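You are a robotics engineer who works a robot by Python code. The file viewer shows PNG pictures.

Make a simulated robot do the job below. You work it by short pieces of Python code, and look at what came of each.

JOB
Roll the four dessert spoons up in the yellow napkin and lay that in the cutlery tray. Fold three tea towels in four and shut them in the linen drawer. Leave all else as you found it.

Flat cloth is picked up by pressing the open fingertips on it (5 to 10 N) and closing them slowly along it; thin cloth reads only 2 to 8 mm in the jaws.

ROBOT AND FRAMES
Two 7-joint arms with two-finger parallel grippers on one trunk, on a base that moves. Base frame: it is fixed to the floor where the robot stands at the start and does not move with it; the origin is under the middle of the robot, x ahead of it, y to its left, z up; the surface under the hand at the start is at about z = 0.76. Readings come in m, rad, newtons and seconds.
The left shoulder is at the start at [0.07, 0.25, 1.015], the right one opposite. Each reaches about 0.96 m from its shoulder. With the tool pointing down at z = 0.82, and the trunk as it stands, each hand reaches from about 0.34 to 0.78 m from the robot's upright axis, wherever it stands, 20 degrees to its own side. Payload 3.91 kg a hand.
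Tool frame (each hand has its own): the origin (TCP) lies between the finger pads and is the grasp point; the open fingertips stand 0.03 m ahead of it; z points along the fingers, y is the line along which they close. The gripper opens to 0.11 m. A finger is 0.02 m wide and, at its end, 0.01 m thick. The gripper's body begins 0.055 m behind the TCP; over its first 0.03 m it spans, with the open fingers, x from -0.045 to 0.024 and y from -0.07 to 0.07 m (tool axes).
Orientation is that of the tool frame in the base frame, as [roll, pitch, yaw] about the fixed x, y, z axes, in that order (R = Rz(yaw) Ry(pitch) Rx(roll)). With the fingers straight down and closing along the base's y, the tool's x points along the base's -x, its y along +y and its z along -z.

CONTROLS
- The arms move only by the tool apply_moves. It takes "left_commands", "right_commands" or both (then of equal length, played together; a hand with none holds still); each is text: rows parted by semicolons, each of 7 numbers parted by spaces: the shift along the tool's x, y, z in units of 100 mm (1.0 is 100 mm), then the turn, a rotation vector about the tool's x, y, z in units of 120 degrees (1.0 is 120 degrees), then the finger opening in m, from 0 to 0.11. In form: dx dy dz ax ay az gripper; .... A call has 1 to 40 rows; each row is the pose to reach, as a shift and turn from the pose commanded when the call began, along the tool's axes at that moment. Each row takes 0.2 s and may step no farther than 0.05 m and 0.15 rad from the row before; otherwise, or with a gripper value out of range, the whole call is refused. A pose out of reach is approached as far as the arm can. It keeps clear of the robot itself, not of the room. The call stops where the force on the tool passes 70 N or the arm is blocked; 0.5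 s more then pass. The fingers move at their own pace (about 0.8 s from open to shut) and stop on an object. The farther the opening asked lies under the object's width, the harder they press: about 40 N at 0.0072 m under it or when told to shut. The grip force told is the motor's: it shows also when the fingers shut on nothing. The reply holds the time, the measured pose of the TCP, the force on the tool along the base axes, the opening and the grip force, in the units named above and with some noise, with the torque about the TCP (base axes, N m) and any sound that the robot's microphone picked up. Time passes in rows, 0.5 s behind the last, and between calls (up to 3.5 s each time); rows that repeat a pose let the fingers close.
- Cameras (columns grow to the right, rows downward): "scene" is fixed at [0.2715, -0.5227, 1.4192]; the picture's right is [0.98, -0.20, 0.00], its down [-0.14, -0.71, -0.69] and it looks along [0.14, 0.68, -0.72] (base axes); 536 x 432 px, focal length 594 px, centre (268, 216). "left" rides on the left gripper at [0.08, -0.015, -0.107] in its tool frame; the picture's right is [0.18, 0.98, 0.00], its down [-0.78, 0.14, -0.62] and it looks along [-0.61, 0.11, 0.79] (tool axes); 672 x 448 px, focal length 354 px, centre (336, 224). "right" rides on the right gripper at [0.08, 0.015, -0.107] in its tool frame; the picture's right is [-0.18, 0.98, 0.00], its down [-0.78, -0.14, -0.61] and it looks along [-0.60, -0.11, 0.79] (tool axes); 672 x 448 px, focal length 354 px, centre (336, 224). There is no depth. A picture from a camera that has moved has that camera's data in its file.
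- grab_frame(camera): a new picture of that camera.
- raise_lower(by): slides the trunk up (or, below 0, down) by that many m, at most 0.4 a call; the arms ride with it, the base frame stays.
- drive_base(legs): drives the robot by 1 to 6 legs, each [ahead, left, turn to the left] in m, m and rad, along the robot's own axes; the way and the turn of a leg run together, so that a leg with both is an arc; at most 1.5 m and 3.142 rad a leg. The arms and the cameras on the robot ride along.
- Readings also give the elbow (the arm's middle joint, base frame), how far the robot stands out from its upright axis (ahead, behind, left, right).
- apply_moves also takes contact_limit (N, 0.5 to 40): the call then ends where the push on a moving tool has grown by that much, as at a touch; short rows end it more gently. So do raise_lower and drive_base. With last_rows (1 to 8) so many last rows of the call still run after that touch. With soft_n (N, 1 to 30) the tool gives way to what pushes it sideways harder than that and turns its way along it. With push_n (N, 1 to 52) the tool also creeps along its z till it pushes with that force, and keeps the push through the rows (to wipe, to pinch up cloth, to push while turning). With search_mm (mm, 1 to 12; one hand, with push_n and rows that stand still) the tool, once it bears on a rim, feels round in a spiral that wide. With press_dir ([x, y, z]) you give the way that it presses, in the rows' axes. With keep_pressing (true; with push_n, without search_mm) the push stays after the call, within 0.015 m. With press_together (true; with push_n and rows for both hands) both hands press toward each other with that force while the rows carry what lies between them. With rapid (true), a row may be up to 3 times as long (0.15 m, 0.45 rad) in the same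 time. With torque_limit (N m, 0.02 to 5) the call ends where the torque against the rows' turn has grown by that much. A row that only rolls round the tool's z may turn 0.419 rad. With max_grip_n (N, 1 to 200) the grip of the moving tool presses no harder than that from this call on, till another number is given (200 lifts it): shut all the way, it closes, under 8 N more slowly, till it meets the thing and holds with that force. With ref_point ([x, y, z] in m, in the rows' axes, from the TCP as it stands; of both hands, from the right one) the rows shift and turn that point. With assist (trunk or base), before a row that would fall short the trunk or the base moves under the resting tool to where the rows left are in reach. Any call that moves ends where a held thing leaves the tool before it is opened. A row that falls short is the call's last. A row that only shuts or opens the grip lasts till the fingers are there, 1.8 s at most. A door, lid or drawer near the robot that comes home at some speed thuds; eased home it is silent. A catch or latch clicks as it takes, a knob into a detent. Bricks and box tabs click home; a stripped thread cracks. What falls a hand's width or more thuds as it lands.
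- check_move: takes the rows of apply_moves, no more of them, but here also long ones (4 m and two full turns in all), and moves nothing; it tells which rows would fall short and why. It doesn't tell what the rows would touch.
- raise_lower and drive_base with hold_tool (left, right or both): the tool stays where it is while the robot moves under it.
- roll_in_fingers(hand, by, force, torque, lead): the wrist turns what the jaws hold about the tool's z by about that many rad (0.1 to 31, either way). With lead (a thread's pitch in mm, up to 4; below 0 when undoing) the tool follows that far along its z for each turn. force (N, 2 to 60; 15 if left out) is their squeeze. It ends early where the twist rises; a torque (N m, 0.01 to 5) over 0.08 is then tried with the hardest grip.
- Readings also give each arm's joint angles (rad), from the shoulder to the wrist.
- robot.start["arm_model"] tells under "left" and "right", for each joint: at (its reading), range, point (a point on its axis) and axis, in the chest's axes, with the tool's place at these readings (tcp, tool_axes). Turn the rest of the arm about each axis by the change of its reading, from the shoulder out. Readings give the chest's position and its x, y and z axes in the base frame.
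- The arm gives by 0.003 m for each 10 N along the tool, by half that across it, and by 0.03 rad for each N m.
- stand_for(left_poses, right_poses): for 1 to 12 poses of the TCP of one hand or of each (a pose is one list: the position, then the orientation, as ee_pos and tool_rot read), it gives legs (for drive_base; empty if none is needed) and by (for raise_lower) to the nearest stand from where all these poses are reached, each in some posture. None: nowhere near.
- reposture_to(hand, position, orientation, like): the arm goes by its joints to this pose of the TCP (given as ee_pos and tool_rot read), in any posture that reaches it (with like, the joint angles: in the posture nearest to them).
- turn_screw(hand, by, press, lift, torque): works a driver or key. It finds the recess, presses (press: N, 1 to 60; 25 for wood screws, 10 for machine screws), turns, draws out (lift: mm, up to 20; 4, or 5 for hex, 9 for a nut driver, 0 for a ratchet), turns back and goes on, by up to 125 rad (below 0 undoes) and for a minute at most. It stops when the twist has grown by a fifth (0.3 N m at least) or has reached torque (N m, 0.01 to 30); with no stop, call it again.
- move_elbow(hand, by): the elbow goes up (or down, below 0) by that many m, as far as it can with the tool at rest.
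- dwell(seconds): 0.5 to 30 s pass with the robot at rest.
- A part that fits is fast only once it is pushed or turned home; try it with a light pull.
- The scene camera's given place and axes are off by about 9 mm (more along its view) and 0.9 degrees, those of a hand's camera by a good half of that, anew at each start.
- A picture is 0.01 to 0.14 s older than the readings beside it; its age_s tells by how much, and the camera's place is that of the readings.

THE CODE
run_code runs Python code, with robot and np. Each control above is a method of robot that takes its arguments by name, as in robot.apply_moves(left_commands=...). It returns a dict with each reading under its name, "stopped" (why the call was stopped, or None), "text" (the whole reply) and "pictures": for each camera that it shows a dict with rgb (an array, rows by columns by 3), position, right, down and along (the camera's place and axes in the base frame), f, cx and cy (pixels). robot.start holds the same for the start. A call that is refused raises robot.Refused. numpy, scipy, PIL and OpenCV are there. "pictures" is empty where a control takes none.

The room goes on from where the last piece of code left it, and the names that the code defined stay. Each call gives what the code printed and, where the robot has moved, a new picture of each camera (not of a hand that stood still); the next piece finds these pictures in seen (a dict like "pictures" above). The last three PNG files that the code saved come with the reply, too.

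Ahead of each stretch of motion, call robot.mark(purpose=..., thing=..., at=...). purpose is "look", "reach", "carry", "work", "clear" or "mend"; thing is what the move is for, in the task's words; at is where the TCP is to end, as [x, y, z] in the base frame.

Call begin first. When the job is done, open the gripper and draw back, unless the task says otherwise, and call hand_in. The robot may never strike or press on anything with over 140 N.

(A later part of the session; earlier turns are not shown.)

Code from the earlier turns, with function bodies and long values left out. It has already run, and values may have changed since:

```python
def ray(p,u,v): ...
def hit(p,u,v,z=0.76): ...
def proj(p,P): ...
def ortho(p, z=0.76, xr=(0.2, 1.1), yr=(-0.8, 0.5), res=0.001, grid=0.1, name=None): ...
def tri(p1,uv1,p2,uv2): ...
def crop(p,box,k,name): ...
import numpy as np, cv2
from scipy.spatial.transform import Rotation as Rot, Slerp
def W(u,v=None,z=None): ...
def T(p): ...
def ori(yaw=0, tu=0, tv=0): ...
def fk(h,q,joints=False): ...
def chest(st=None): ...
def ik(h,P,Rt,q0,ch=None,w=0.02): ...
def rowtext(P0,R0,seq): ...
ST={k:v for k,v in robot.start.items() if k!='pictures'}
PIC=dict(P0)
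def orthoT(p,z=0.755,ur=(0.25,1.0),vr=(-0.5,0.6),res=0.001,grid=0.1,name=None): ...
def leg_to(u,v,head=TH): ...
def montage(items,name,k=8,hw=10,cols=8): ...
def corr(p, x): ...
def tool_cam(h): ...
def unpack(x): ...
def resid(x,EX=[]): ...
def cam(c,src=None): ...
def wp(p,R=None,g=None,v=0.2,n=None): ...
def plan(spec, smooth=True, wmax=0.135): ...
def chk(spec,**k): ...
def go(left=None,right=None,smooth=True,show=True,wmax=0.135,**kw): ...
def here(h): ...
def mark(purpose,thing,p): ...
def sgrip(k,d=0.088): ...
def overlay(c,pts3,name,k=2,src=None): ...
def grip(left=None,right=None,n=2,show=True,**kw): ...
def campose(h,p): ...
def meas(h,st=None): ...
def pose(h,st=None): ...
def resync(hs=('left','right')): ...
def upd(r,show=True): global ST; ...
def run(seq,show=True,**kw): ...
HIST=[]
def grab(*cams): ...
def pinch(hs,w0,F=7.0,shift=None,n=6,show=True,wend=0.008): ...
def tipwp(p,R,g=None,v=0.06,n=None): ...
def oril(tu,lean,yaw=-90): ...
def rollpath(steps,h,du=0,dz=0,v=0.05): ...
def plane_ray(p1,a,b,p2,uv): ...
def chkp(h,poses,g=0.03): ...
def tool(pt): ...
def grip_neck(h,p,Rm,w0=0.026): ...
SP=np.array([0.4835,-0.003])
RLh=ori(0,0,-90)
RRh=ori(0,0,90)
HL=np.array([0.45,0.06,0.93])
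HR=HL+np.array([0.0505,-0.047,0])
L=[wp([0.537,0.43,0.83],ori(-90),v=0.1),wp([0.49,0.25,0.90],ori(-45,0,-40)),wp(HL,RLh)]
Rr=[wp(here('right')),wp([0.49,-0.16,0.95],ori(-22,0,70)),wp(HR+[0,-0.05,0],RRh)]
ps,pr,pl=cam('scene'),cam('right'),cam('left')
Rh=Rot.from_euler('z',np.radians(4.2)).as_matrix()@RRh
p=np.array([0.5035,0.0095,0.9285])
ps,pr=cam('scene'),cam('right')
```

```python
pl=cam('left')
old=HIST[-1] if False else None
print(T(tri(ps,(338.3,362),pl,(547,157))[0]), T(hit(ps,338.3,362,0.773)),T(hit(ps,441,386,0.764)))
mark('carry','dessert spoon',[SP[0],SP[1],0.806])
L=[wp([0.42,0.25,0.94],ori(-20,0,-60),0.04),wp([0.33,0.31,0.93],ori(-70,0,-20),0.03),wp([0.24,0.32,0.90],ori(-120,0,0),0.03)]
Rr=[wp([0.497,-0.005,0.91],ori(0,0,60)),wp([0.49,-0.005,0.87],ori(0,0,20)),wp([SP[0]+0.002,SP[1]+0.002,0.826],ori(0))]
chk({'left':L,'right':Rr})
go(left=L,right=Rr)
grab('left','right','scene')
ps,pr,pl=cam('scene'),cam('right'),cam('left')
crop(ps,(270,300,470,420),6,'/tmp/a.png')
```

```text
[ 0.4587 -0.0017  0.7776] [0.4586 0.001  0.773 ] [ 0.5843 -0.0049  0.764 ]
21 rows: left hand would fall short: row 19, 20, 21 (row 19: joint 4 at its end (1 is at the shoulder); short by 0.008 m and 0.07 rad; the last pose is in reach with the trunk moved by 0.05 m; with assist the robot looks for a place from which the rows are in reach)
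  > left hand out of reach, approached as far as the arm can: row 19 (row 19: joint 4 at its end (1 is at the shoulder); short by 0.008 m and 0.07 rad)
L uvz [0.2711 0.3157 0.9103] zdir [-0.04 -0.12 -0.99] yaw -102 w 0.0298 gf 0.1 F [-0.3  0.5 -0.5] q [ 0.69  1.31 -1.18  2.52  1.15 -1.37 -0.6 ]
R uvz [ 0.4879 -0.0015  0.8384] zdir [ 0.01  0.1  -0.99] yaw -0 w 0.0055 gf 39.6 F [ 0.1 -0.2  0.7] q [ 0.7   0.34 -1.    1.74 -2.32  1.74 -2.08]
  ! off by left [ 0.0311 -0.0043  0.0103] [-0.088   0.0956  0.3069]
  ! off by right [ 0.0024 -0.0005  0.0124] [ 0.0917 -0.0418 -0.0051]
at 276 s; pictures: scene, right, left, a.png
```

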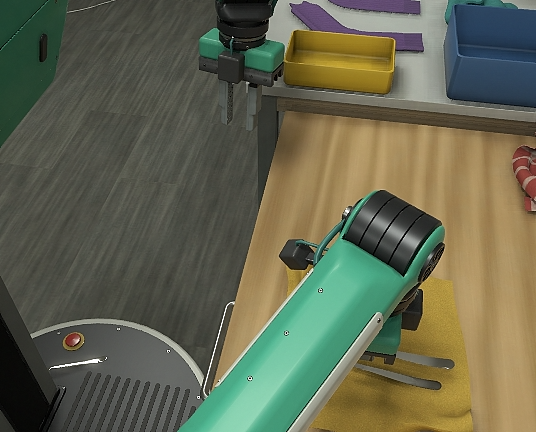

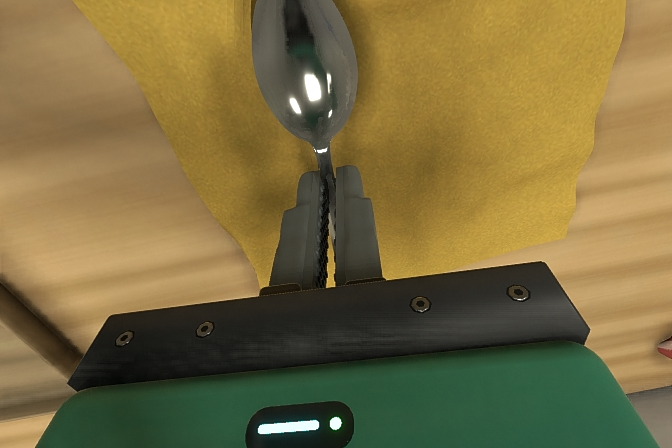

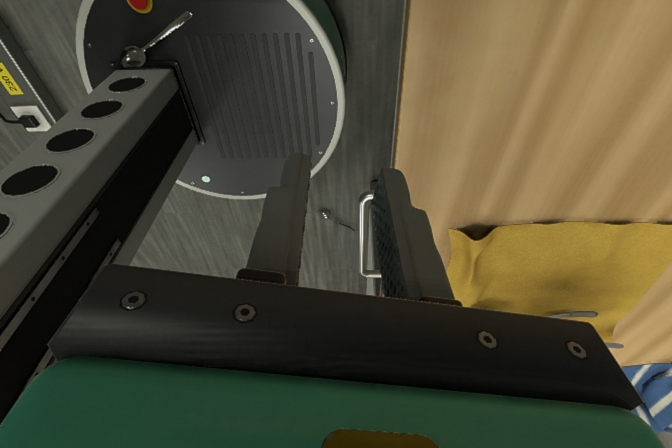

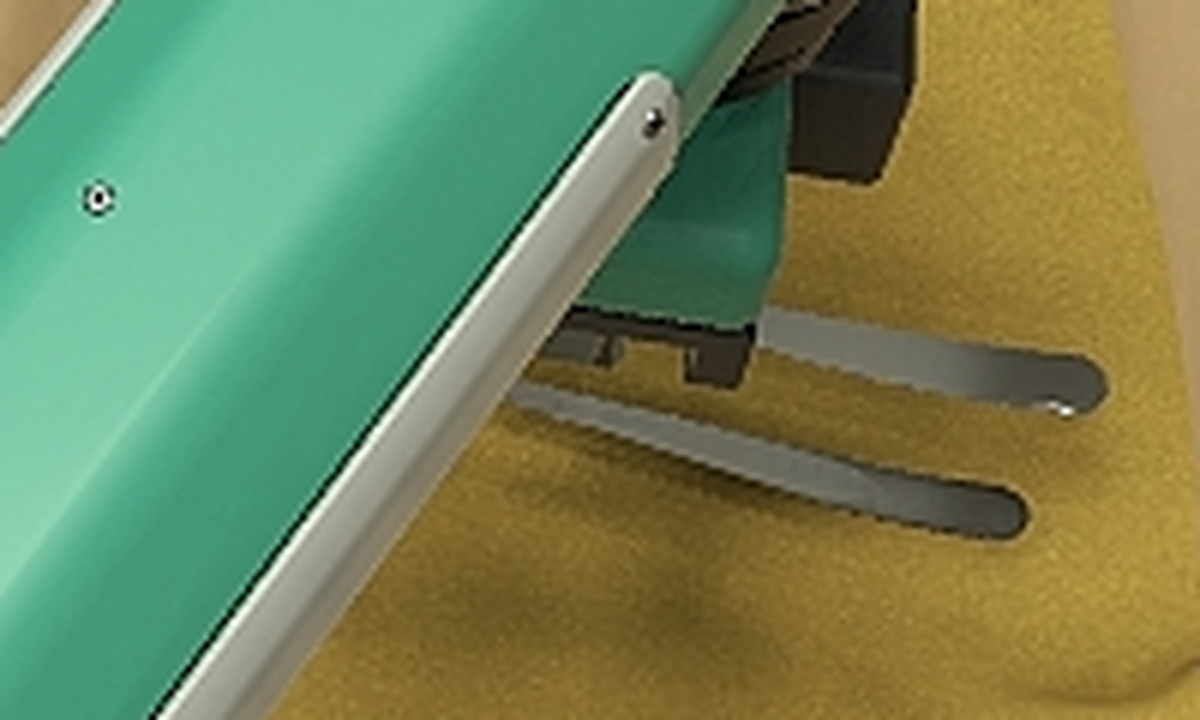

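```python
pn=[0.4842,-0.002]
go(right=[wp([pn[0],pn[1],0.815],ori(0),v=0.08)],show=False)
r=go(right=[wp([pn[0],pn[1],0.800],ori(0),v=0.012)],contact_limit=2)
grab('right','scene','left')
crop(PIC['scene'],(270,300,470,420),6,'/tmp/a.png')
pl=cam('left'); P43=pl
orthoT(pl,z=0.281,ur=(-0.24,0.04),vr=(0.08,0.32),res=0.0003,grid=0.02,name='/tmp/o.png')
```

```text
STOPPED: stopped in row 6 (right hand): the force on the tool changed by as much as was asked; the commanded pose now lies on the row's line, as far along as the tool got
  > stopped in row 6 (right hand): the force on the tool changed by as much as was asked; the commanded pose now lies on the row's line, as far along as the tool got
R uvz [ 0.4839 -0.0026  0.8074] zdir [-0. -0. -1.] yaw 0 w 0.0055 gf 39.4 F [ 0.8 -0.4  0.9] q [ 0.74  0.34 -1.12  1.68 -2.34  1.72 -2.05]
at 278 s; pictures: scene, right, a.png, o.png
```

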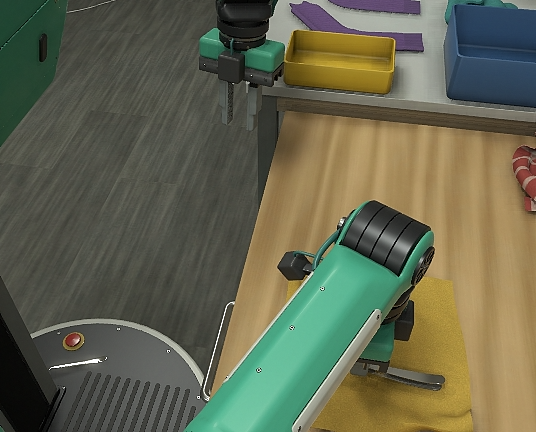

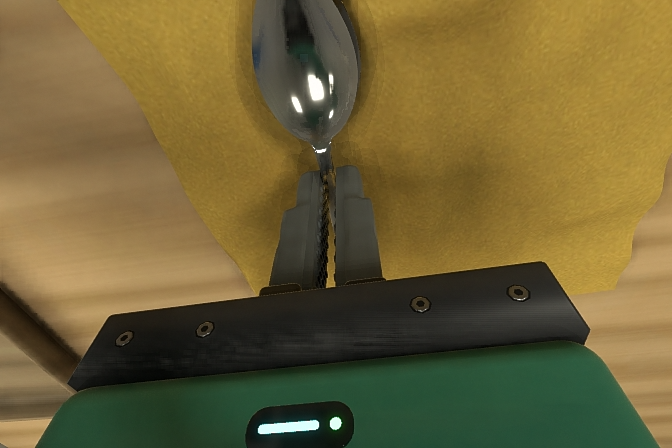

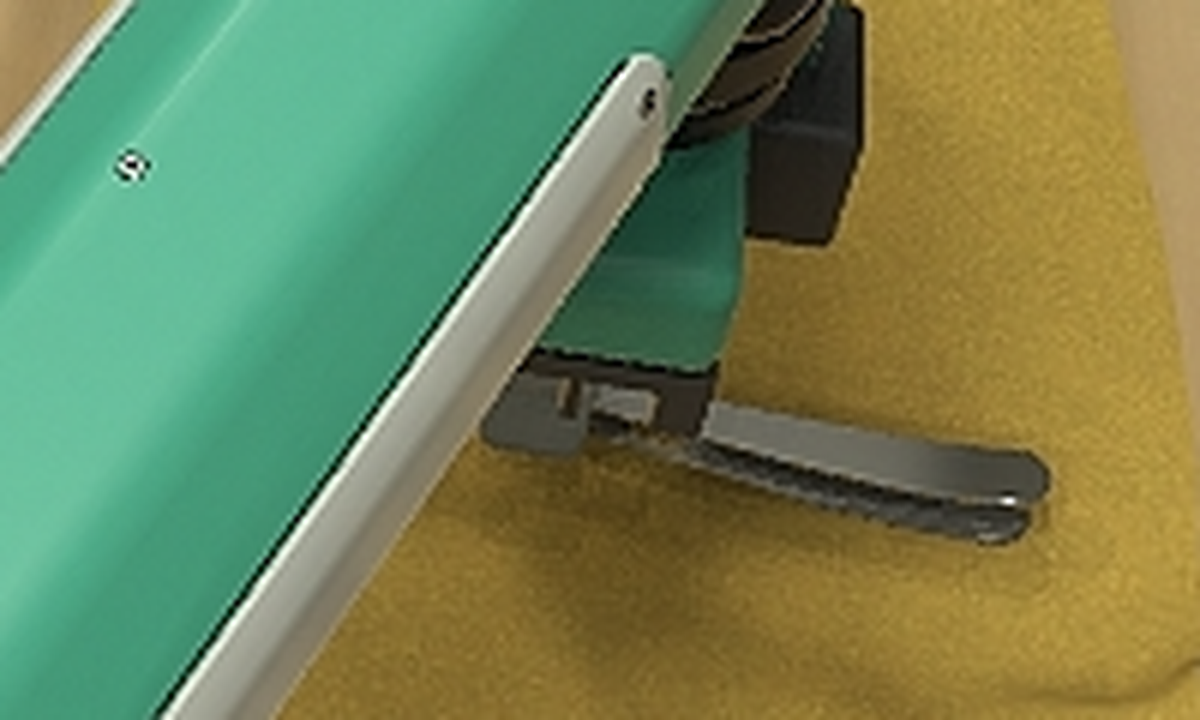

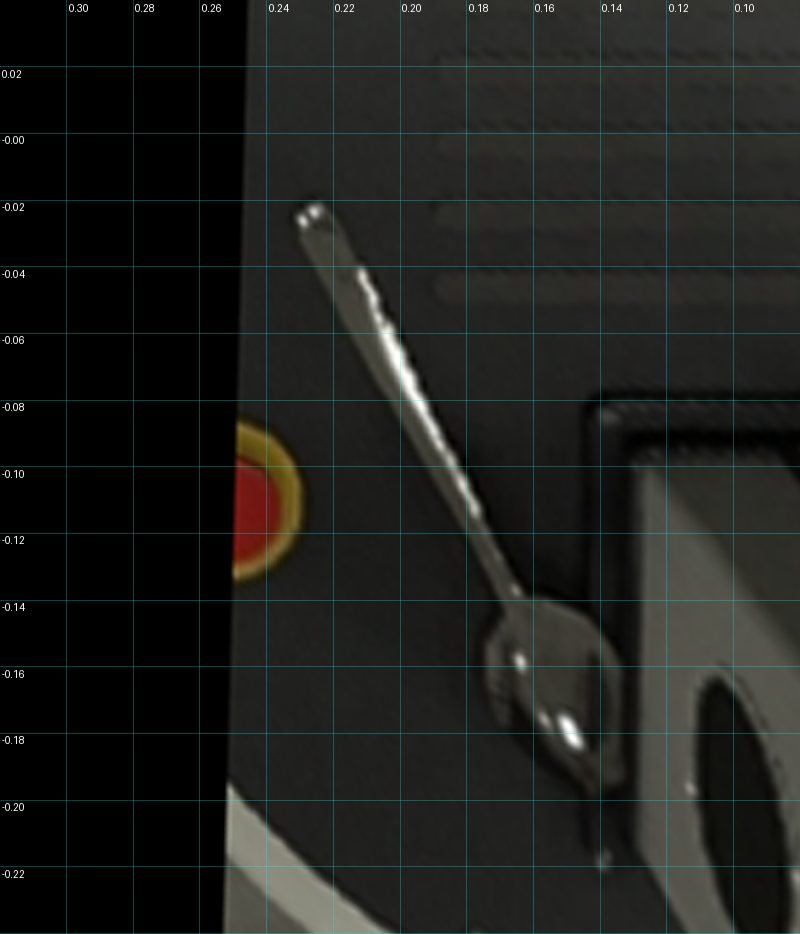

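```python
p=here('right')
mark('clear','dessert spoon',[0.25,-0.45,0.87])
go(right=[wp(p,ori(0),0.009,n=2),wp(p,ori(0),0.022,n=2),wp(p+[0,0,0.035],ori(0),0.026,v=0.1),wp([0.42,-0.15,0.89],ori(-10),0.028),wp([0.24,-0.46,0.86],ori(-40),0.028)])
grab('right','scene')
crop(PIC['scene'],(270,300,470,420),5,'/tmp/a.png')
aF=np.radians(28); dF=np.array([np.cos(aF),np.sin(aF),0]); nF=np.array([-np.sin(aF),np.cos(aF),0]); JF=np.array([-0.139,0.1645,0.281])
def RF(pitch,roll=0):
    R0=ori(-152)
    return Rot.from_rotvec(W(dF)*np.radians(-roll)).as_matrix()@Rot.from_rotvec(W(nF)*np.radians(pitch)).as_matrix()@R0
for s in (0.0235,0.04,0.055):
  for pitch in (0,15,30):
    Rm=RF(pitch); z=T(Rm[:,2]); tip=JF+s*dF; tip[2]=0.275
    tcp=tip-0.03*z
    t=chkp('left',[([0.2,0.3,0.78],ori(-130)),([0.1,0.3,0.55],Rm),(tcp-0.06*z,Rm),(tcp,Rm)],0.024)
    print(s,pitch,z,np.round(tcp,3),t[:330])
```

```text
R uvz [ 0.2397 -0.461   0.8582] zdir [-0.  0. -1.] yaw -40 w 0.0276 gf 0.0 F [ 0.3 -0.5  1. ] q [ 0.28  1.82 -1.11  2.24 -1.93  0.78 -1.81]
0.0235 0 [ 0.  0. -1.] [-0.118  0.176  0.305] left hand would fall short: row 3, 4 (row 3: the arm would meet the robot's body; short by 0.031 m and 0.0 rad; no clear posture reaches the last pose from here; it does with the base -0.1 m ahead and 0.0 to the left and the trunk moved by -0.15; with assist the robot looks for a place from which the rows are in reach)
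0.0235 15 [-0.2285 -0.1215 -0.9659] [-0.111  0.179  0.304] left hand would fall short: row 4 (row 4: the arm would meet the robot's body; short by 0.009 m and 0.0 rad; no clear posture reaches the last pose from here; it does with the base 0.0 m ahead and -0.2 to the left and the trunk moved by -0.15; with assist the robot looks for a place from which the rows are in reach)
0.0235 30 [-0.4415 -0.2347 -0.866 ] [-0.105  0.183  0.301] every row is in reach
0.04 0 [ 0.  0. -1.] [-0.104  0.183  0.305] left hand would fall short: row 3, 4 (row 3: the arm would meet the robot's body; short by 0.012 m and 0.0 rad; no clear posture reaches the last pose from here; it does with the base -0.071 m ahead and 0.071 to the left and the trunk moved by -0.15; with assist the robot looks for a place from which the rows are in reach)
0.04 15 [-0.2285 -0.1215 -0.9659] [-0.097  0.187  0.304] every row is in reach
0.04 30 [-0.4415 -0.2347 -0.866 ] [-0.09   0.19   0.301] every row is in reach
0.055 0 [ 0.  0. -1.] [-0.09   0.19   0.305] every row is in reach
0.055 15 [-0.2285 -0.1215 -0.9659] [-0.084  0.194  0.304] every row is in reach
0.055 30 [-0.4415 -0.2347 -0.866 ] [-0.077  0.197  0.301] every row is in reach
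at 283 s; pictures: scene, right, a.png
```

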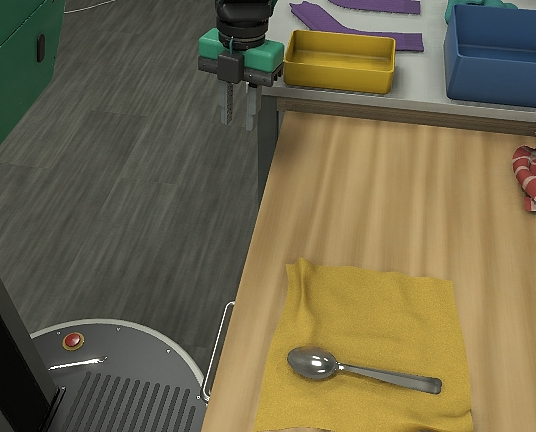

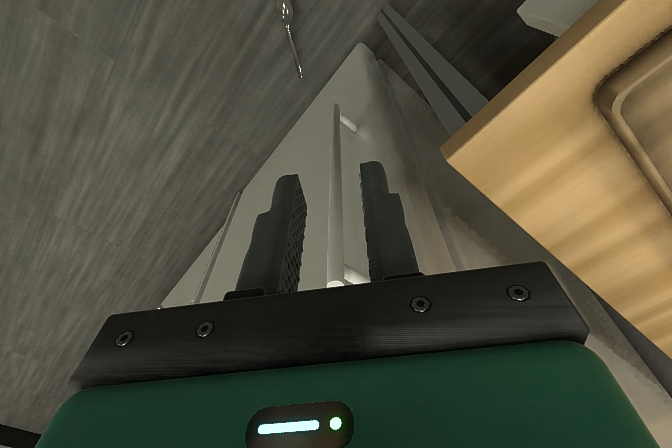

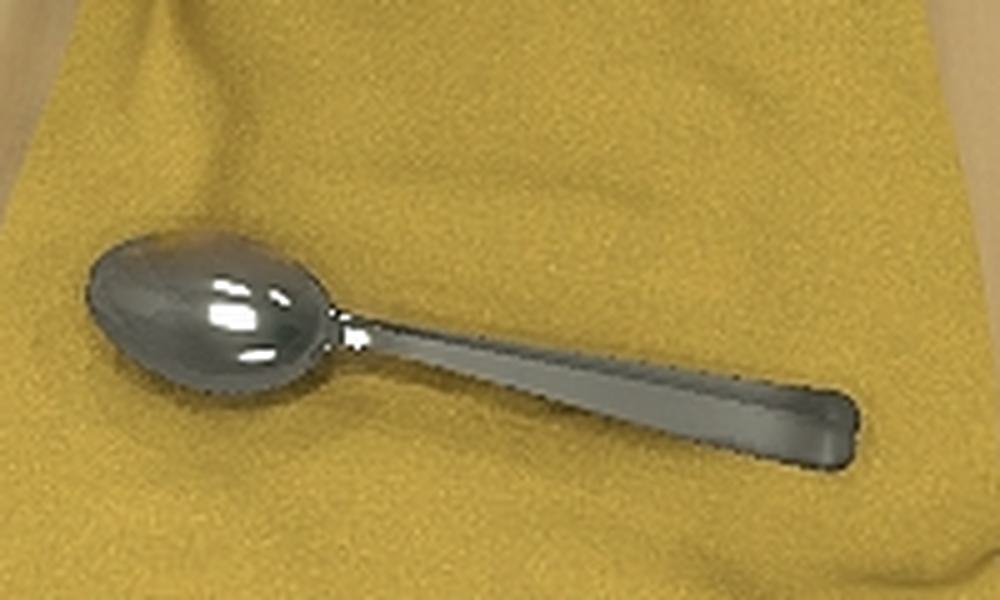

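```python
RFg=RF(25); zF=T(RFg[:,2]); sF=0.03
tip=JF+sF*dF; tip[2]=0.2755; tcpF=tip-0.03*zF
L=[wp([0.225,0.33,0.80],ori(-102,-2,-4),0.028),wp([0.14,0.32,0.63],ori(-112,-8,-5)),wp([0.03,0.27,0.46],RF(22)),wp(tcpF-0.05*zF,RFg,0.026)]
chk({'left':L+[wp(tcpF,RFg)]})
```

```text
22 rows: left hand would fall short: row 22 (row 22: the arm would meet the robot's body; short by 0.003 m and 0.0 rad; no clear posture reaches the last pose from here; it does with the base 0.0 m ahead and -0.2 to the left and the trunk moved by -0.15; with assist the robot looks for a place from which the rows are in reach)
at 283 s; pictures: scene
```

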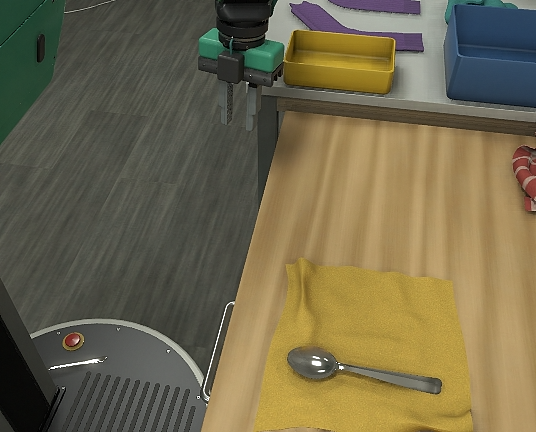

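```python
RFg=RF(18); zF=T(RFg[:,2]); sF=0.038
tip=JF+sF*dF; tip[2]=0.2772; tcpF=tip-0.03*zF
L=[wp([0.225,0.33,0.80],ori(-102,-2,-4),0.028),wp([0.14,0.32,0.63],ori(-112,-8,-5)),wp([0.03,0.27,0.46],RF(18)),wp(tcpF-0.045*zF,RFg,0.026)]
chk({'left':L+[wp(tcpF,RFg)]})
mark('mend','dessert spoon on the base',tcpF)
go(left=L)
grab('left','scene'); pl=cam('left'); P44=pl
orthoT(pl,z=0.282,ur=(-0.22,0.0),vr=(0.10,0.28),res=0.00025,grid=0.02,name='/tmp/o.png')
```

```text
22 rows: every row is in reach
L uvz [-0.0825  0.1912  0.3483] zdir [-0.27 -0.14 -0.95] yaw -152 w 0.0263 gf 0.1 F [-0.2 -1.2  0.2] q [-0.01  0.31 -1.79  0.88  0.41 -0.41 -1.24]
at 288 s; pictures: scene, left, o.png
```

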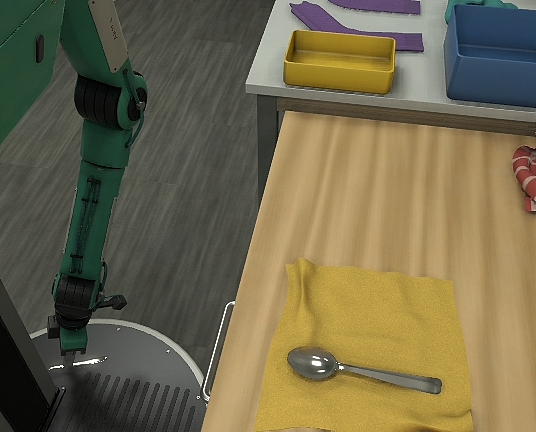

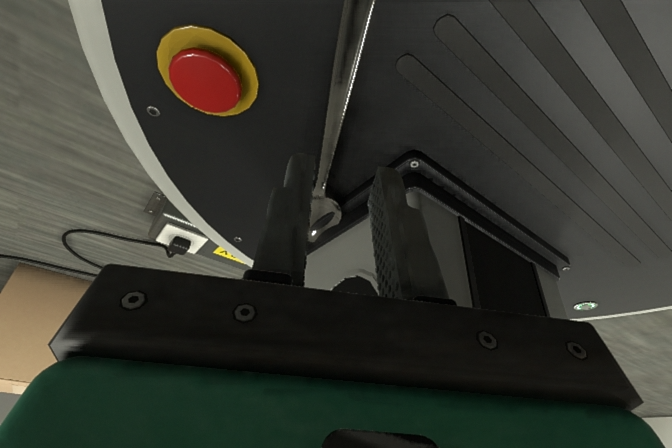

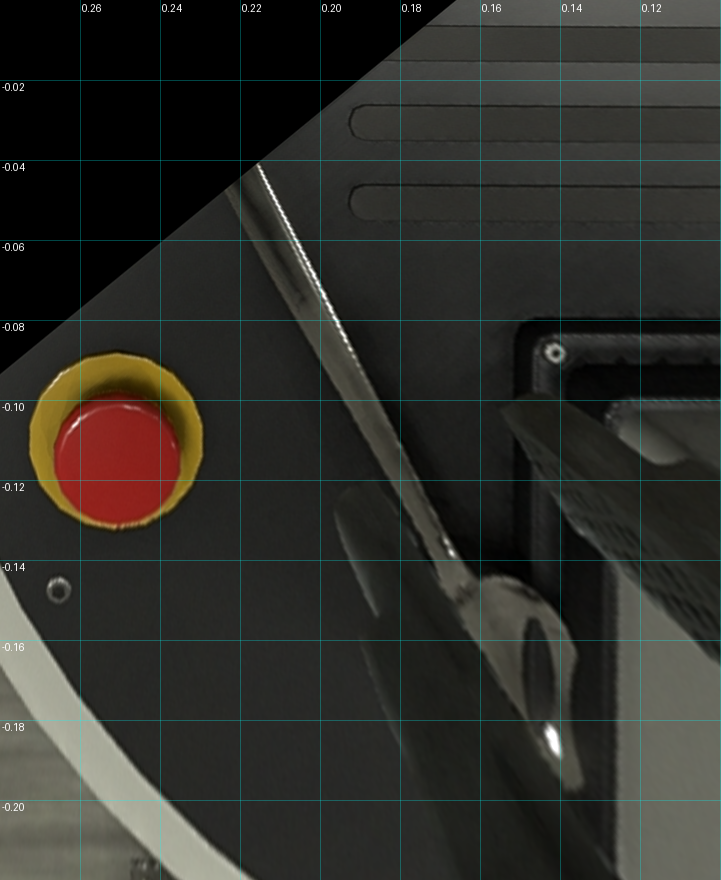

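```python
tip=np.array([-0.108,0.1845,0.2772]); tcpF=tip-0.03*zF
print(chkp('left',[(tcpF,RFg)],0.024))
w=grip_neck('left',tcpF,RFg,0.024)
assert 0.004<w<0.01
go(left=[wp(tcpF-0.03*zF+[0.005,0.008,0],RFg,v=0.08),wp([0.02,0.30,0.45],RFg),wp([0.10,0.45,0.62],RFg),wp([0.08,0.56,0.78],RFg)])
grab('left','scene')
```

```text
every row is in reach
L uvz [-0.0988  0.1883  0.3054] zdir [-0.27 -0.14 -0.95] yaw -152 w 0.007 gf 40.2 F [0.9 0.9 0.2] q [-0.03  0.12 -1.94  0.49  0.73 -0.2  -1.42]
L uvz [0.0806 0.5615 0.7794] zdir [-0.27 -0.14 -0.95] yaw -152 w 0.007 gf 40.5 F [ 0.3 -0.3 -0.4] q [ 0.74  1.81 -1.92  2.11  1.34 -0.7  -2.35]
at 294 s; pictures: scene, left
```

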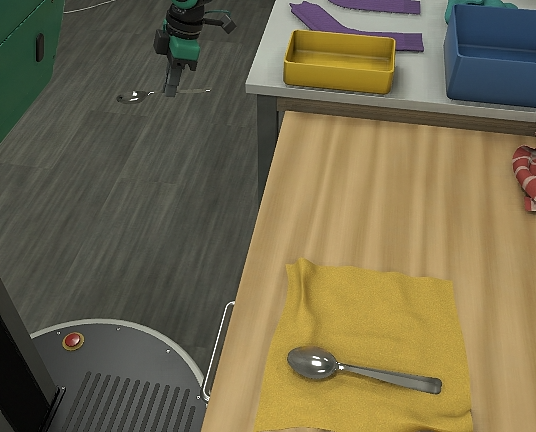

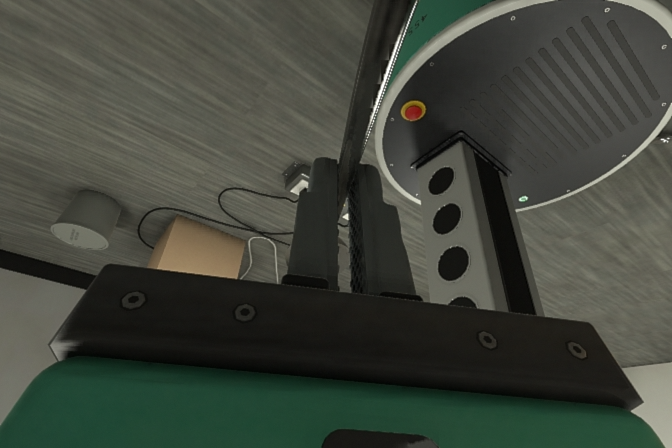

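```python
print(T(np.array(ST['left_elbow'])),T(np.array(ST['right_elbow'])),ST['robot x, y, heading'],T(np.array(ST['chest position'])))
grab('right'); pr=cam('right')
print([np.round(T(hit(pr,x,y,0.008)),3) for x,y in [(285,12),(289,27),(301,77)]])
print('fridge handle', [np.round(T(hit(pr,x,y,z)),3) for x,y,z in [(337,104,0.4),(335,280,0.7)]])
print(leg_to(-0.033,-0.126))
```

```text
[-0.0153  0.6866  1.2868] [ 0.0205 -0.5972  1.3172] [-0.0144, 0.0527, -0.382] [-0.0309  0.044   1.234 ]
[array([ 0.163, -0.556,  0.008]), array([ 0.188, -0.576,  0.008]), array([ 0.278, -0.65 ,  0.008])]
fridge handle [array([ 0.309, -0.542,  0.4  ]), array([ 0.366, -0.614,  0.7  ])]
[0.00028591055965287, -0.16975571330972578, 0.006754210821219131]
at 294 s; pictures: none, as the robot has not moved
```

```python
mark('mend','dessert spoon on the floor',[0.205,-0.592,0.035])
r=robot.drive_base(legs=[leg_to(-0.033,-0.126)]); upd(r); resync()
print(ST['robot x, y, heading'],T(np.array(ST['chest position'])),r['stopped'])
Rr=[wp([0.19,-0.61,0.70],ori(-40),0.028),wp([0.18,-0.585,0.46],ori(-40),0.028)]
chk({'right':Rr})
```

```text
L uvz [0.0747 0.3927 0.7795] zdir [-0.27 -0.15 -0.95] yaw -151 w 0.007 gf 40.0 F [ 2.2  0.4 -0.8] q [ 0.74  1.81 -1.92  2.12  1.33 -0.7  -2.34]
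R uvz [ 0.245  -0.6268  0.8594] zdir [-0.  0. -1.] yaw -39 w 0.0276 gf 0.2 F [ 0.1 -0.2  0.5] q [ 0.28  1.82 -1.11  2.24 -1.93  0.79 -1.81]
[-0.0738, -0.1072, -0.371] [-0.0298 -0.1266  1.2352] None
12 rows: every row is in reach
at 296 s; pictures: scene, right, left
```

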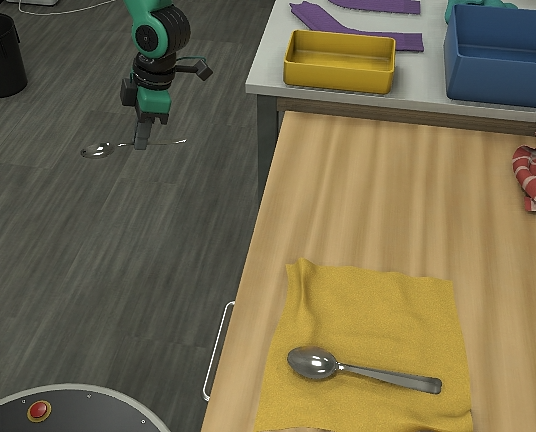

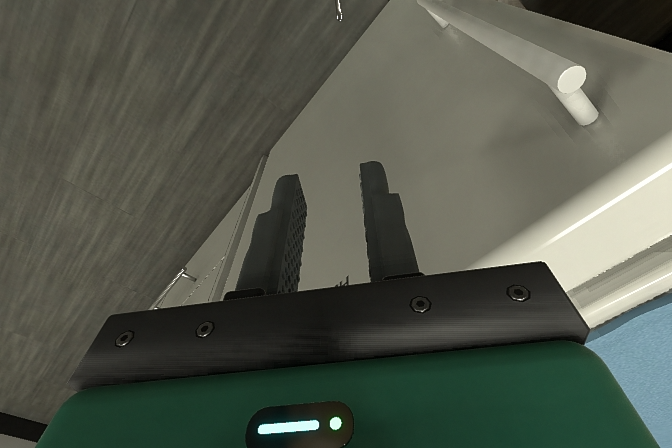

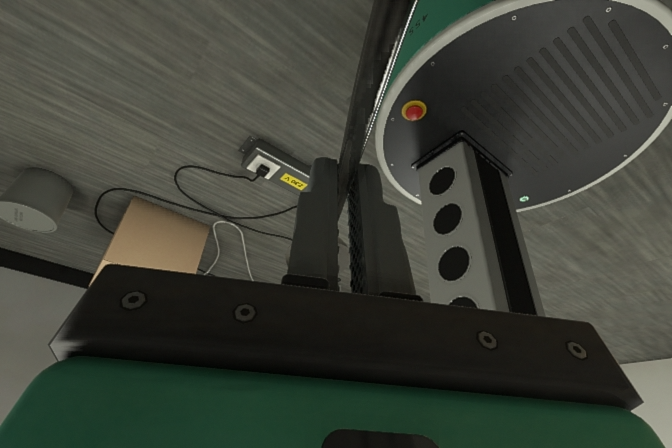

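```python
pr0=pr; grab('right'); pr=cam('right')
hh=tri(pr0,(335,287),pr,(572,78)); print(T(hh[0]),hh[1])
hb=tri(pr0,(337,104),pr,(420,3)); print(T(hb[0]),hb[1])
Rr=[wp([0.185,-0.625,0.78],ori(-40),0.028),wp([0.165,-0.60,0.62],ori(-40),0.028),wp([0.17,-0.585,0.46],ori(-40),0.028)]
go(right=Rr)
print(T(np.array(ST['right_elbow'])))
r=robot.raise_lower(by=-0.34); upd(r); resync(); print(r['stopped'],T(np.array(ST['right_elbow'])),T(np.array(ST['left_elbow'])))
grab('right'); pr=cam('right')
orthoT(pr,z=0.011,ur=(0.10,0.32),vr=(-0.70,-0.50),res=0.00025,grid=0.02,name='/tmp/o.png')
```

```text
[ 0.2949 -0.5263  0.8134] 0.001090984946884175
[ 0.3016 -0.5294  0.4473] 0.005002699608846117
R uvz [ 0.1724 -0.5838  0.4603] zdir [-0.  0. -1.] yaw -40 w 0.0276 gf 0.1 F [-0.9  0.9  0.5] q [ 0.14  0.96 -1.44  1.31 -2.52  0.44 -1.52]
[ 0.0831 -0.693   0.9924]
L uvz [0.0737 0.3937 0.44  ] zdir [-0.27 -0.15 -0.95] yaw -151 w 0.0066 gf 39.7 F [ 0.5  0.9 -0.6] q [ 0.74  1.81 -1.92  2.11  1.33 -0.7  -2.34]
R uvz [ 0.1719 -0.5839  0.1212] zdir [ 0.01  0.   -1.  ] yaw -40 w 0.0276 gf 0.2 F [-0.4 -0.7  0.2] q [ 0.14  0.96 -1.44  1.31 -2.54  0.43 -1.51]
None [ 0.0796 -0.6909  0.6533] [-0.0191  0.5175  0.9464]
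at 305 s; pictures: scene, right, left, o.png
```

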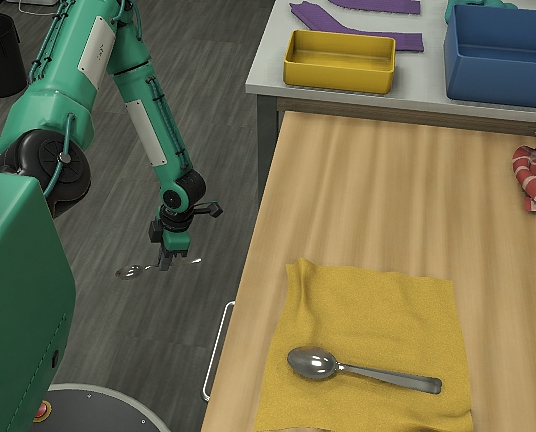

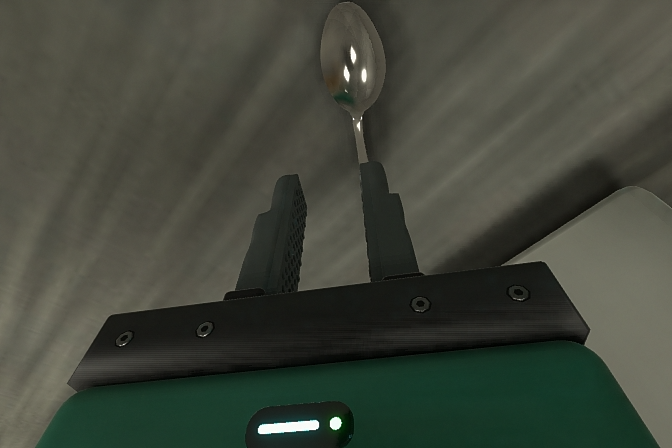

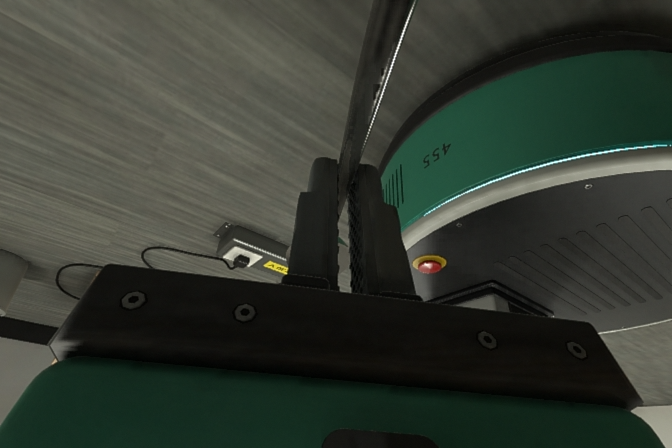

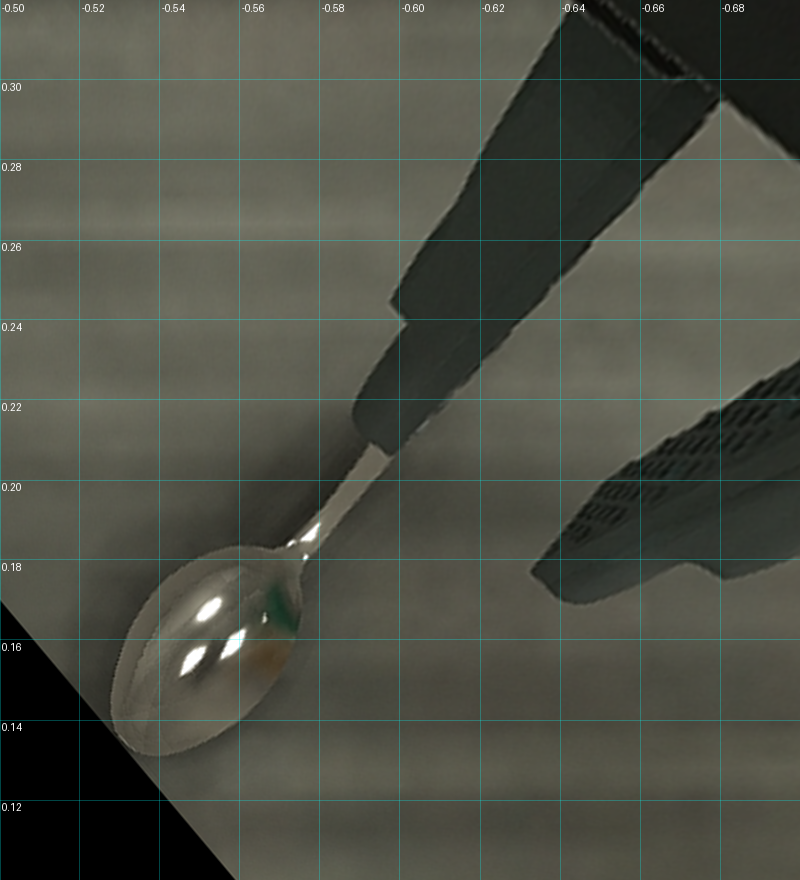

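```python
pG=[0.1993,-0.5888,0.0345]; RG=ori(-39)
go(right=[wp([0.198,-0.5885,0.06],RG,0.028,v=0.15)],show=False)
w=grip_neck('right',pG,RG,0.026)
grab('right'); crop(PIC['right'],(200,0,480,300),3,'/tmp/a.png')
assert 0.004<w<0.008
go(right=[wp([0.195,-0.59,0.07],RG,v=0.12),wp([0.14,-0.60,0.16],RG),wp([0.13,-0.60,0.22],RG)],show=False)
r=robot.raise_lower(by=0.34); upd(r); resync(); print(r['stopped'])
grab('left','right','scene')
```

```text
R uvz [ 0.1983 -0.5893  0.0347] zdir [-0.   -0.01 -1.  ] yaw -39 w 0.0054 gf 40.4 F [-0.5 -0.7  1.1] q [ 0.26  0.69 -1.65  0.82 -2.08  0.24 -1.87]
L uvz [0.0739 0.3926 0.7778] zdir [-0.27 -0.15 -0.95] yaw -151 w 0.0066 gf 39.7 F [-0.7 -0.9  0. ] q [ 0.74  1.81 -1.92  2.12  1.33 -0.7  -2.34]
R uvz [ 0.1294 -0.6011  0.5605] zdir [-0. -0. -1.] yaw -39 w 0.0054 gf 39.9 F [ 1.  -0.3  0.2] q [ 0.02  1.23 -1.37  1.69 -2.7   0.51 -1.34]
None
at 315 s; pictures: scene, right, left, a.png
```

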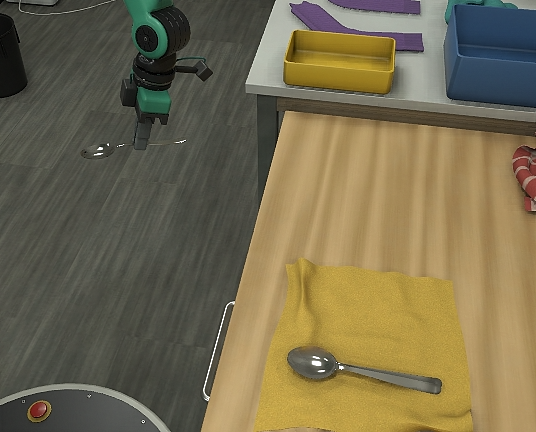

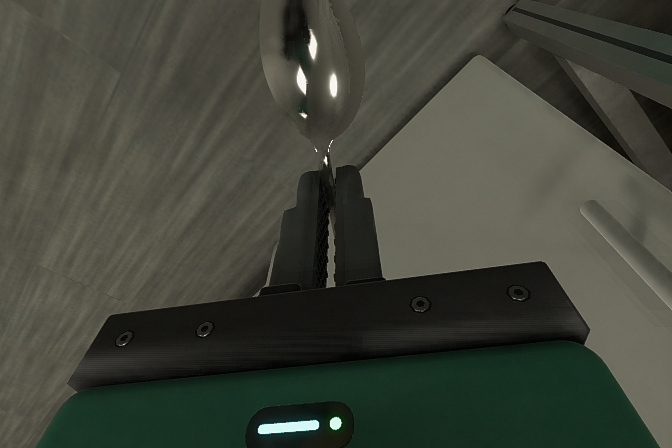

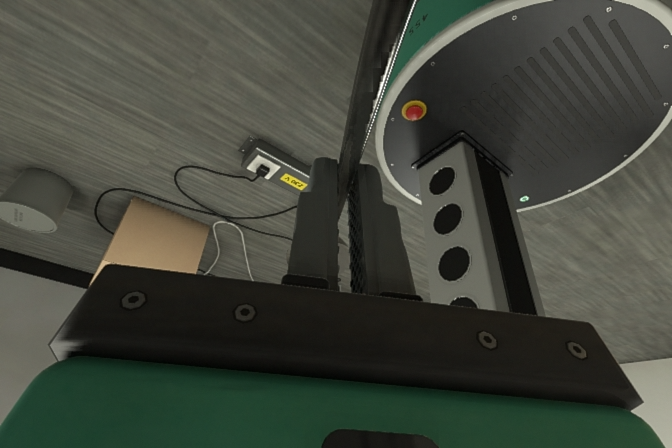

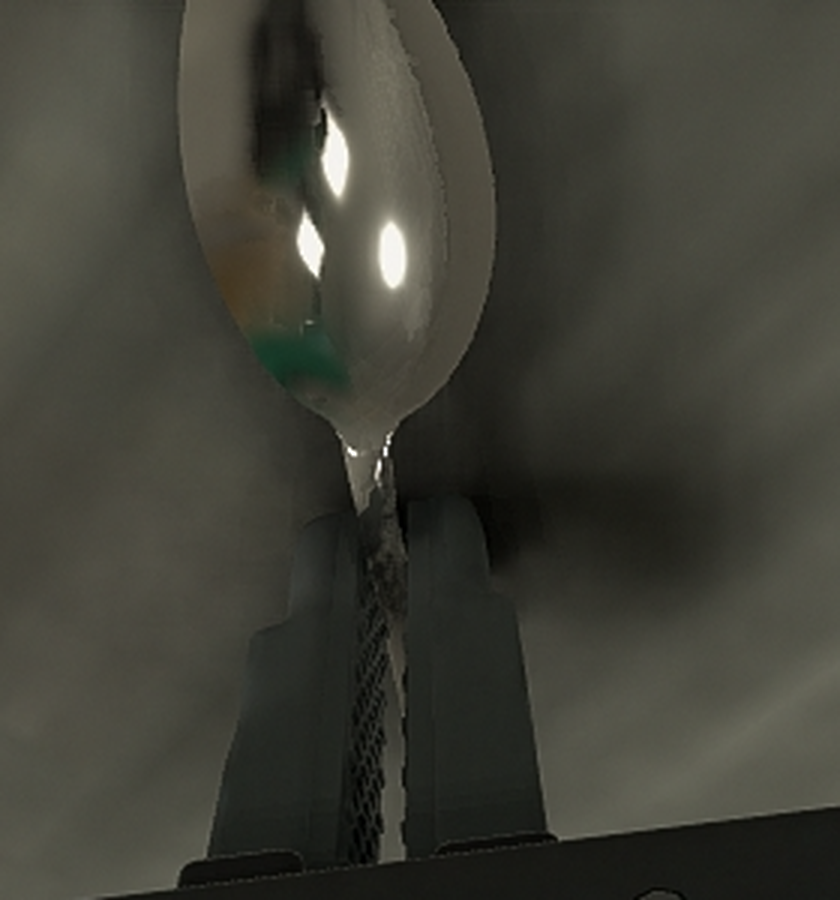

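```python
RFp=Rot.from_euler('z',np.radians(-28)).as_matrix()@RFg
mark('carry','dessert spoons',[0.484,-0.003,0.812])
Rr=[wp([0.14,-0.62,0.78],RG),wp([0.20,-0.60,0.91],ori(-35)),wp([0.40,-0.30,0.92],ori(-12)),wp([0.484,-0.03,0.87],ori(0)),wp([0.484,-0.003,0.835],ori(0),v=0.1)]
L=[wp([0.10,0.39,0.84],RFg),wp([0.18,0.37,0.89],RFg),wp([0.36,0.30,0.88],Rot.from_euler('z',np.radians(-16)).as_matrix()@RFg),wp([0.46,0.24,0.86],RFp),wp([0.47,0.22,0.85],RFp)]
chk({'left':L,'right':Rr})
ps=cam('scene'); orthoT(ps,z=0.778,ur=(0.36,0.64),vr=(-0.06,0.06),res=0.00025,grid=0.02,name='/tmp/o.png')
```

```text
31 rows: every row is in reach
at 315 s; pictures: scene, o.png
```

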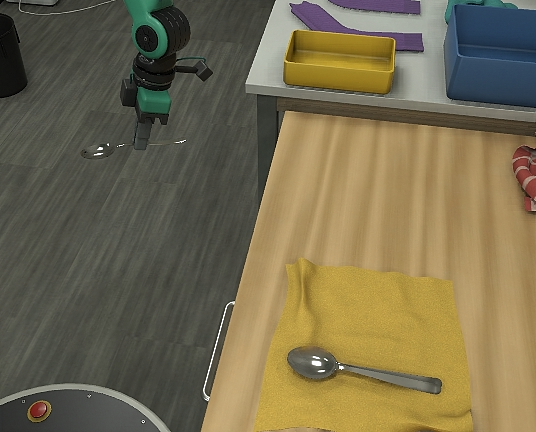

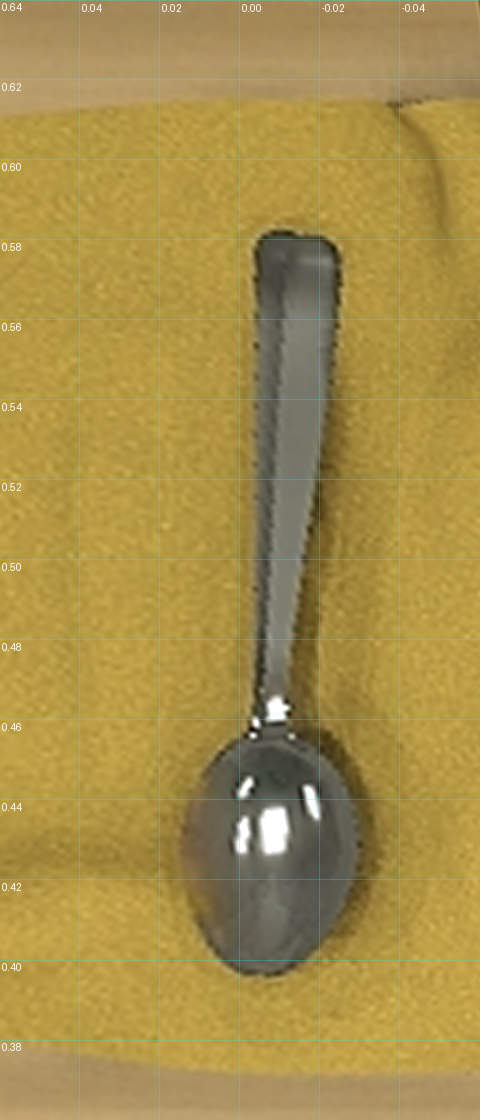

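```python
PS_stack=ps
go(left=L[:4],right=Rr[:3]+[wp([0.484,-0.04,0.86],ori(0))])
grab('left','right','scene'); pr=cam('right'); ps=cam('scene')
crop(pr,(220,0,480,300),3,'/tmp/a.png')
orthoT(pr,z=0.776,ur=(0.38,0.60),vr=(-0.06,0.06),res=0.0002,grid=0.02,name='/tmp/o.png')
```

```text
L uvz [0.4615 0.2415 0.8599] zdir [-0.31 -0.   -0.95] yaw -180 w 0.0066 gf 39.9 F [-0.8  0.   0.2] q [ 1.06  1.03 -1.4   1.74  1.47 -1.59 -2.45]
R uvz [ 0.4848 -0.039   0.8583] zdir [ 0.  0. -1.] yaw -0 w 0.0054 gf 40.1 F [ 0.4 -0.5 -0.2] q [ 0.99  0.1  -1.34  1.53 -2.16  1.68 -1.81]
at 321 s; pictures: scene, right, left, a.png, o.png
```

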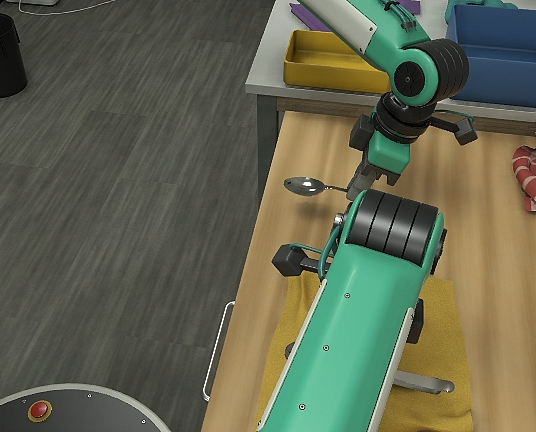

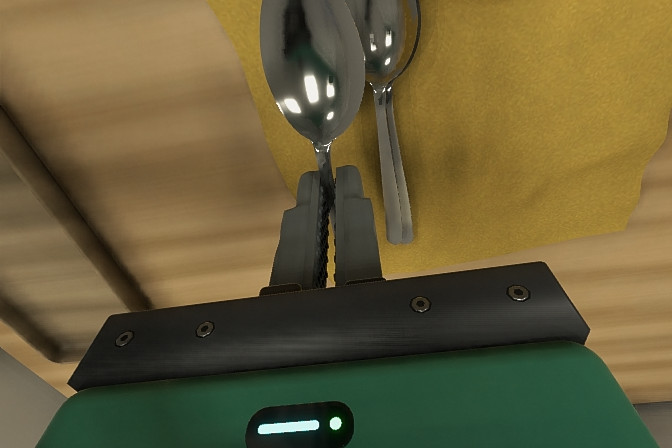

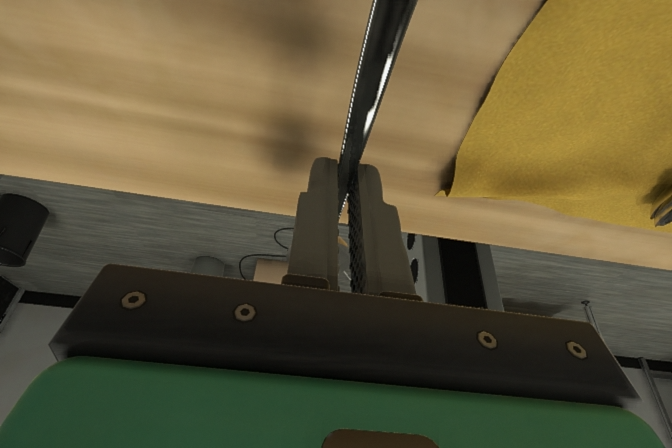

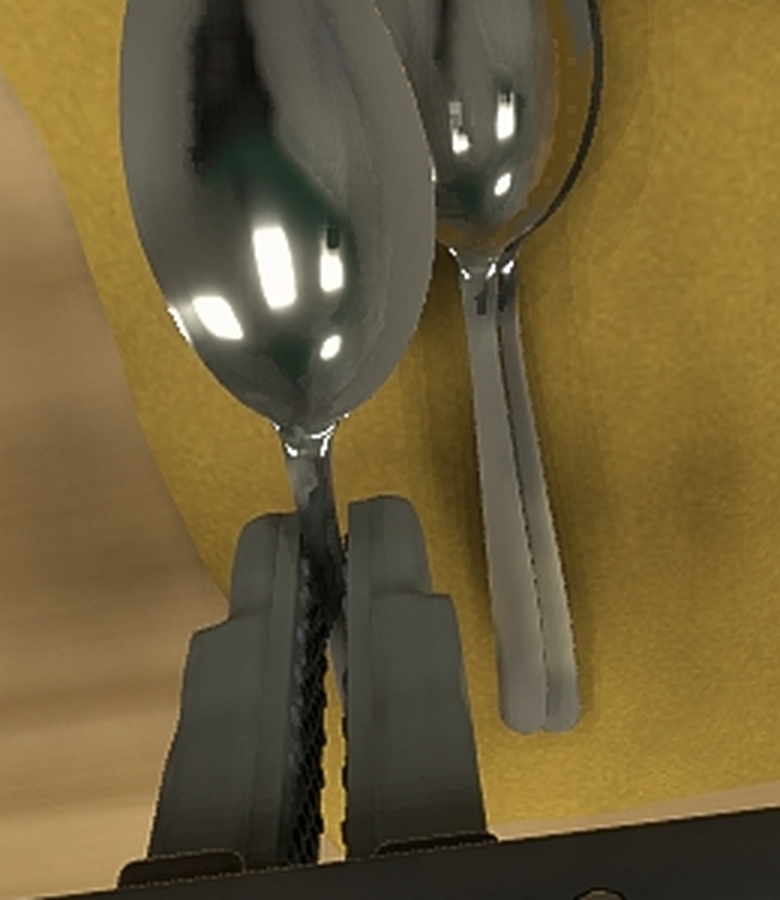

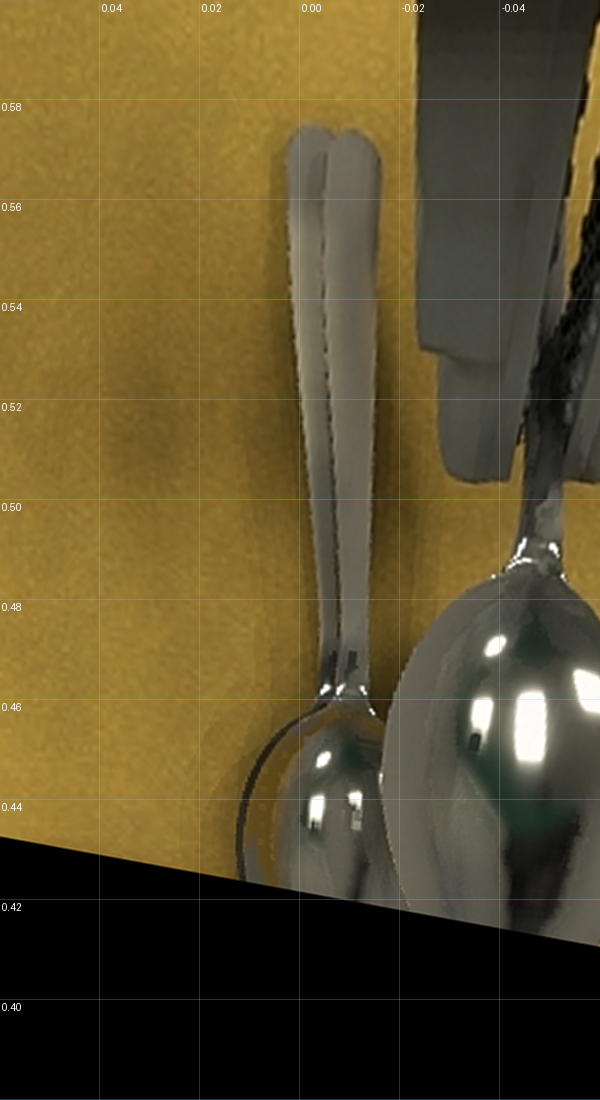

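```python
pn=[0.4845,-0.005]
go(right=[wp([pn[0],pn[1],0.835],ori(0),v=0.1),wp([pn[0],pn[1],0.821],ori(0),v=0.06)],show=False)
r=go(right=[wp([pn[0],pn[1],0.802],ori(0),v=0.012)],contact_limit=2)
grab('right','scene','left')
crop(PIC['right'],(220,0,480,300),3,'/tmp/a.png')
crop(PIC['scene'],(270,300,470,420),5,'/tmp/b.png')
```

```text
STOPPED: stopped in row 7 (right hand): the force on the tool changed by as much as was asked; the commanded pose now lies on the row's line, as far along as the tool got
  > stopped in row 7 (right hand): the force on the tool changed by as much as was asked; the commanded pose now lies on the row's line, as far along as the tool got
R uvz [ 0.484  -0.0044  0.8109] zdir [ 0. -0. -1.] yaw -0 w 0.0054 gf 40.5 F [-0.3 -1.   0.6] q [ 0.96  0.02 -1.4   1.38 -2.2   1.59 -1.83]
at 325 s; pictures: scene, right, a.png, b.png
```

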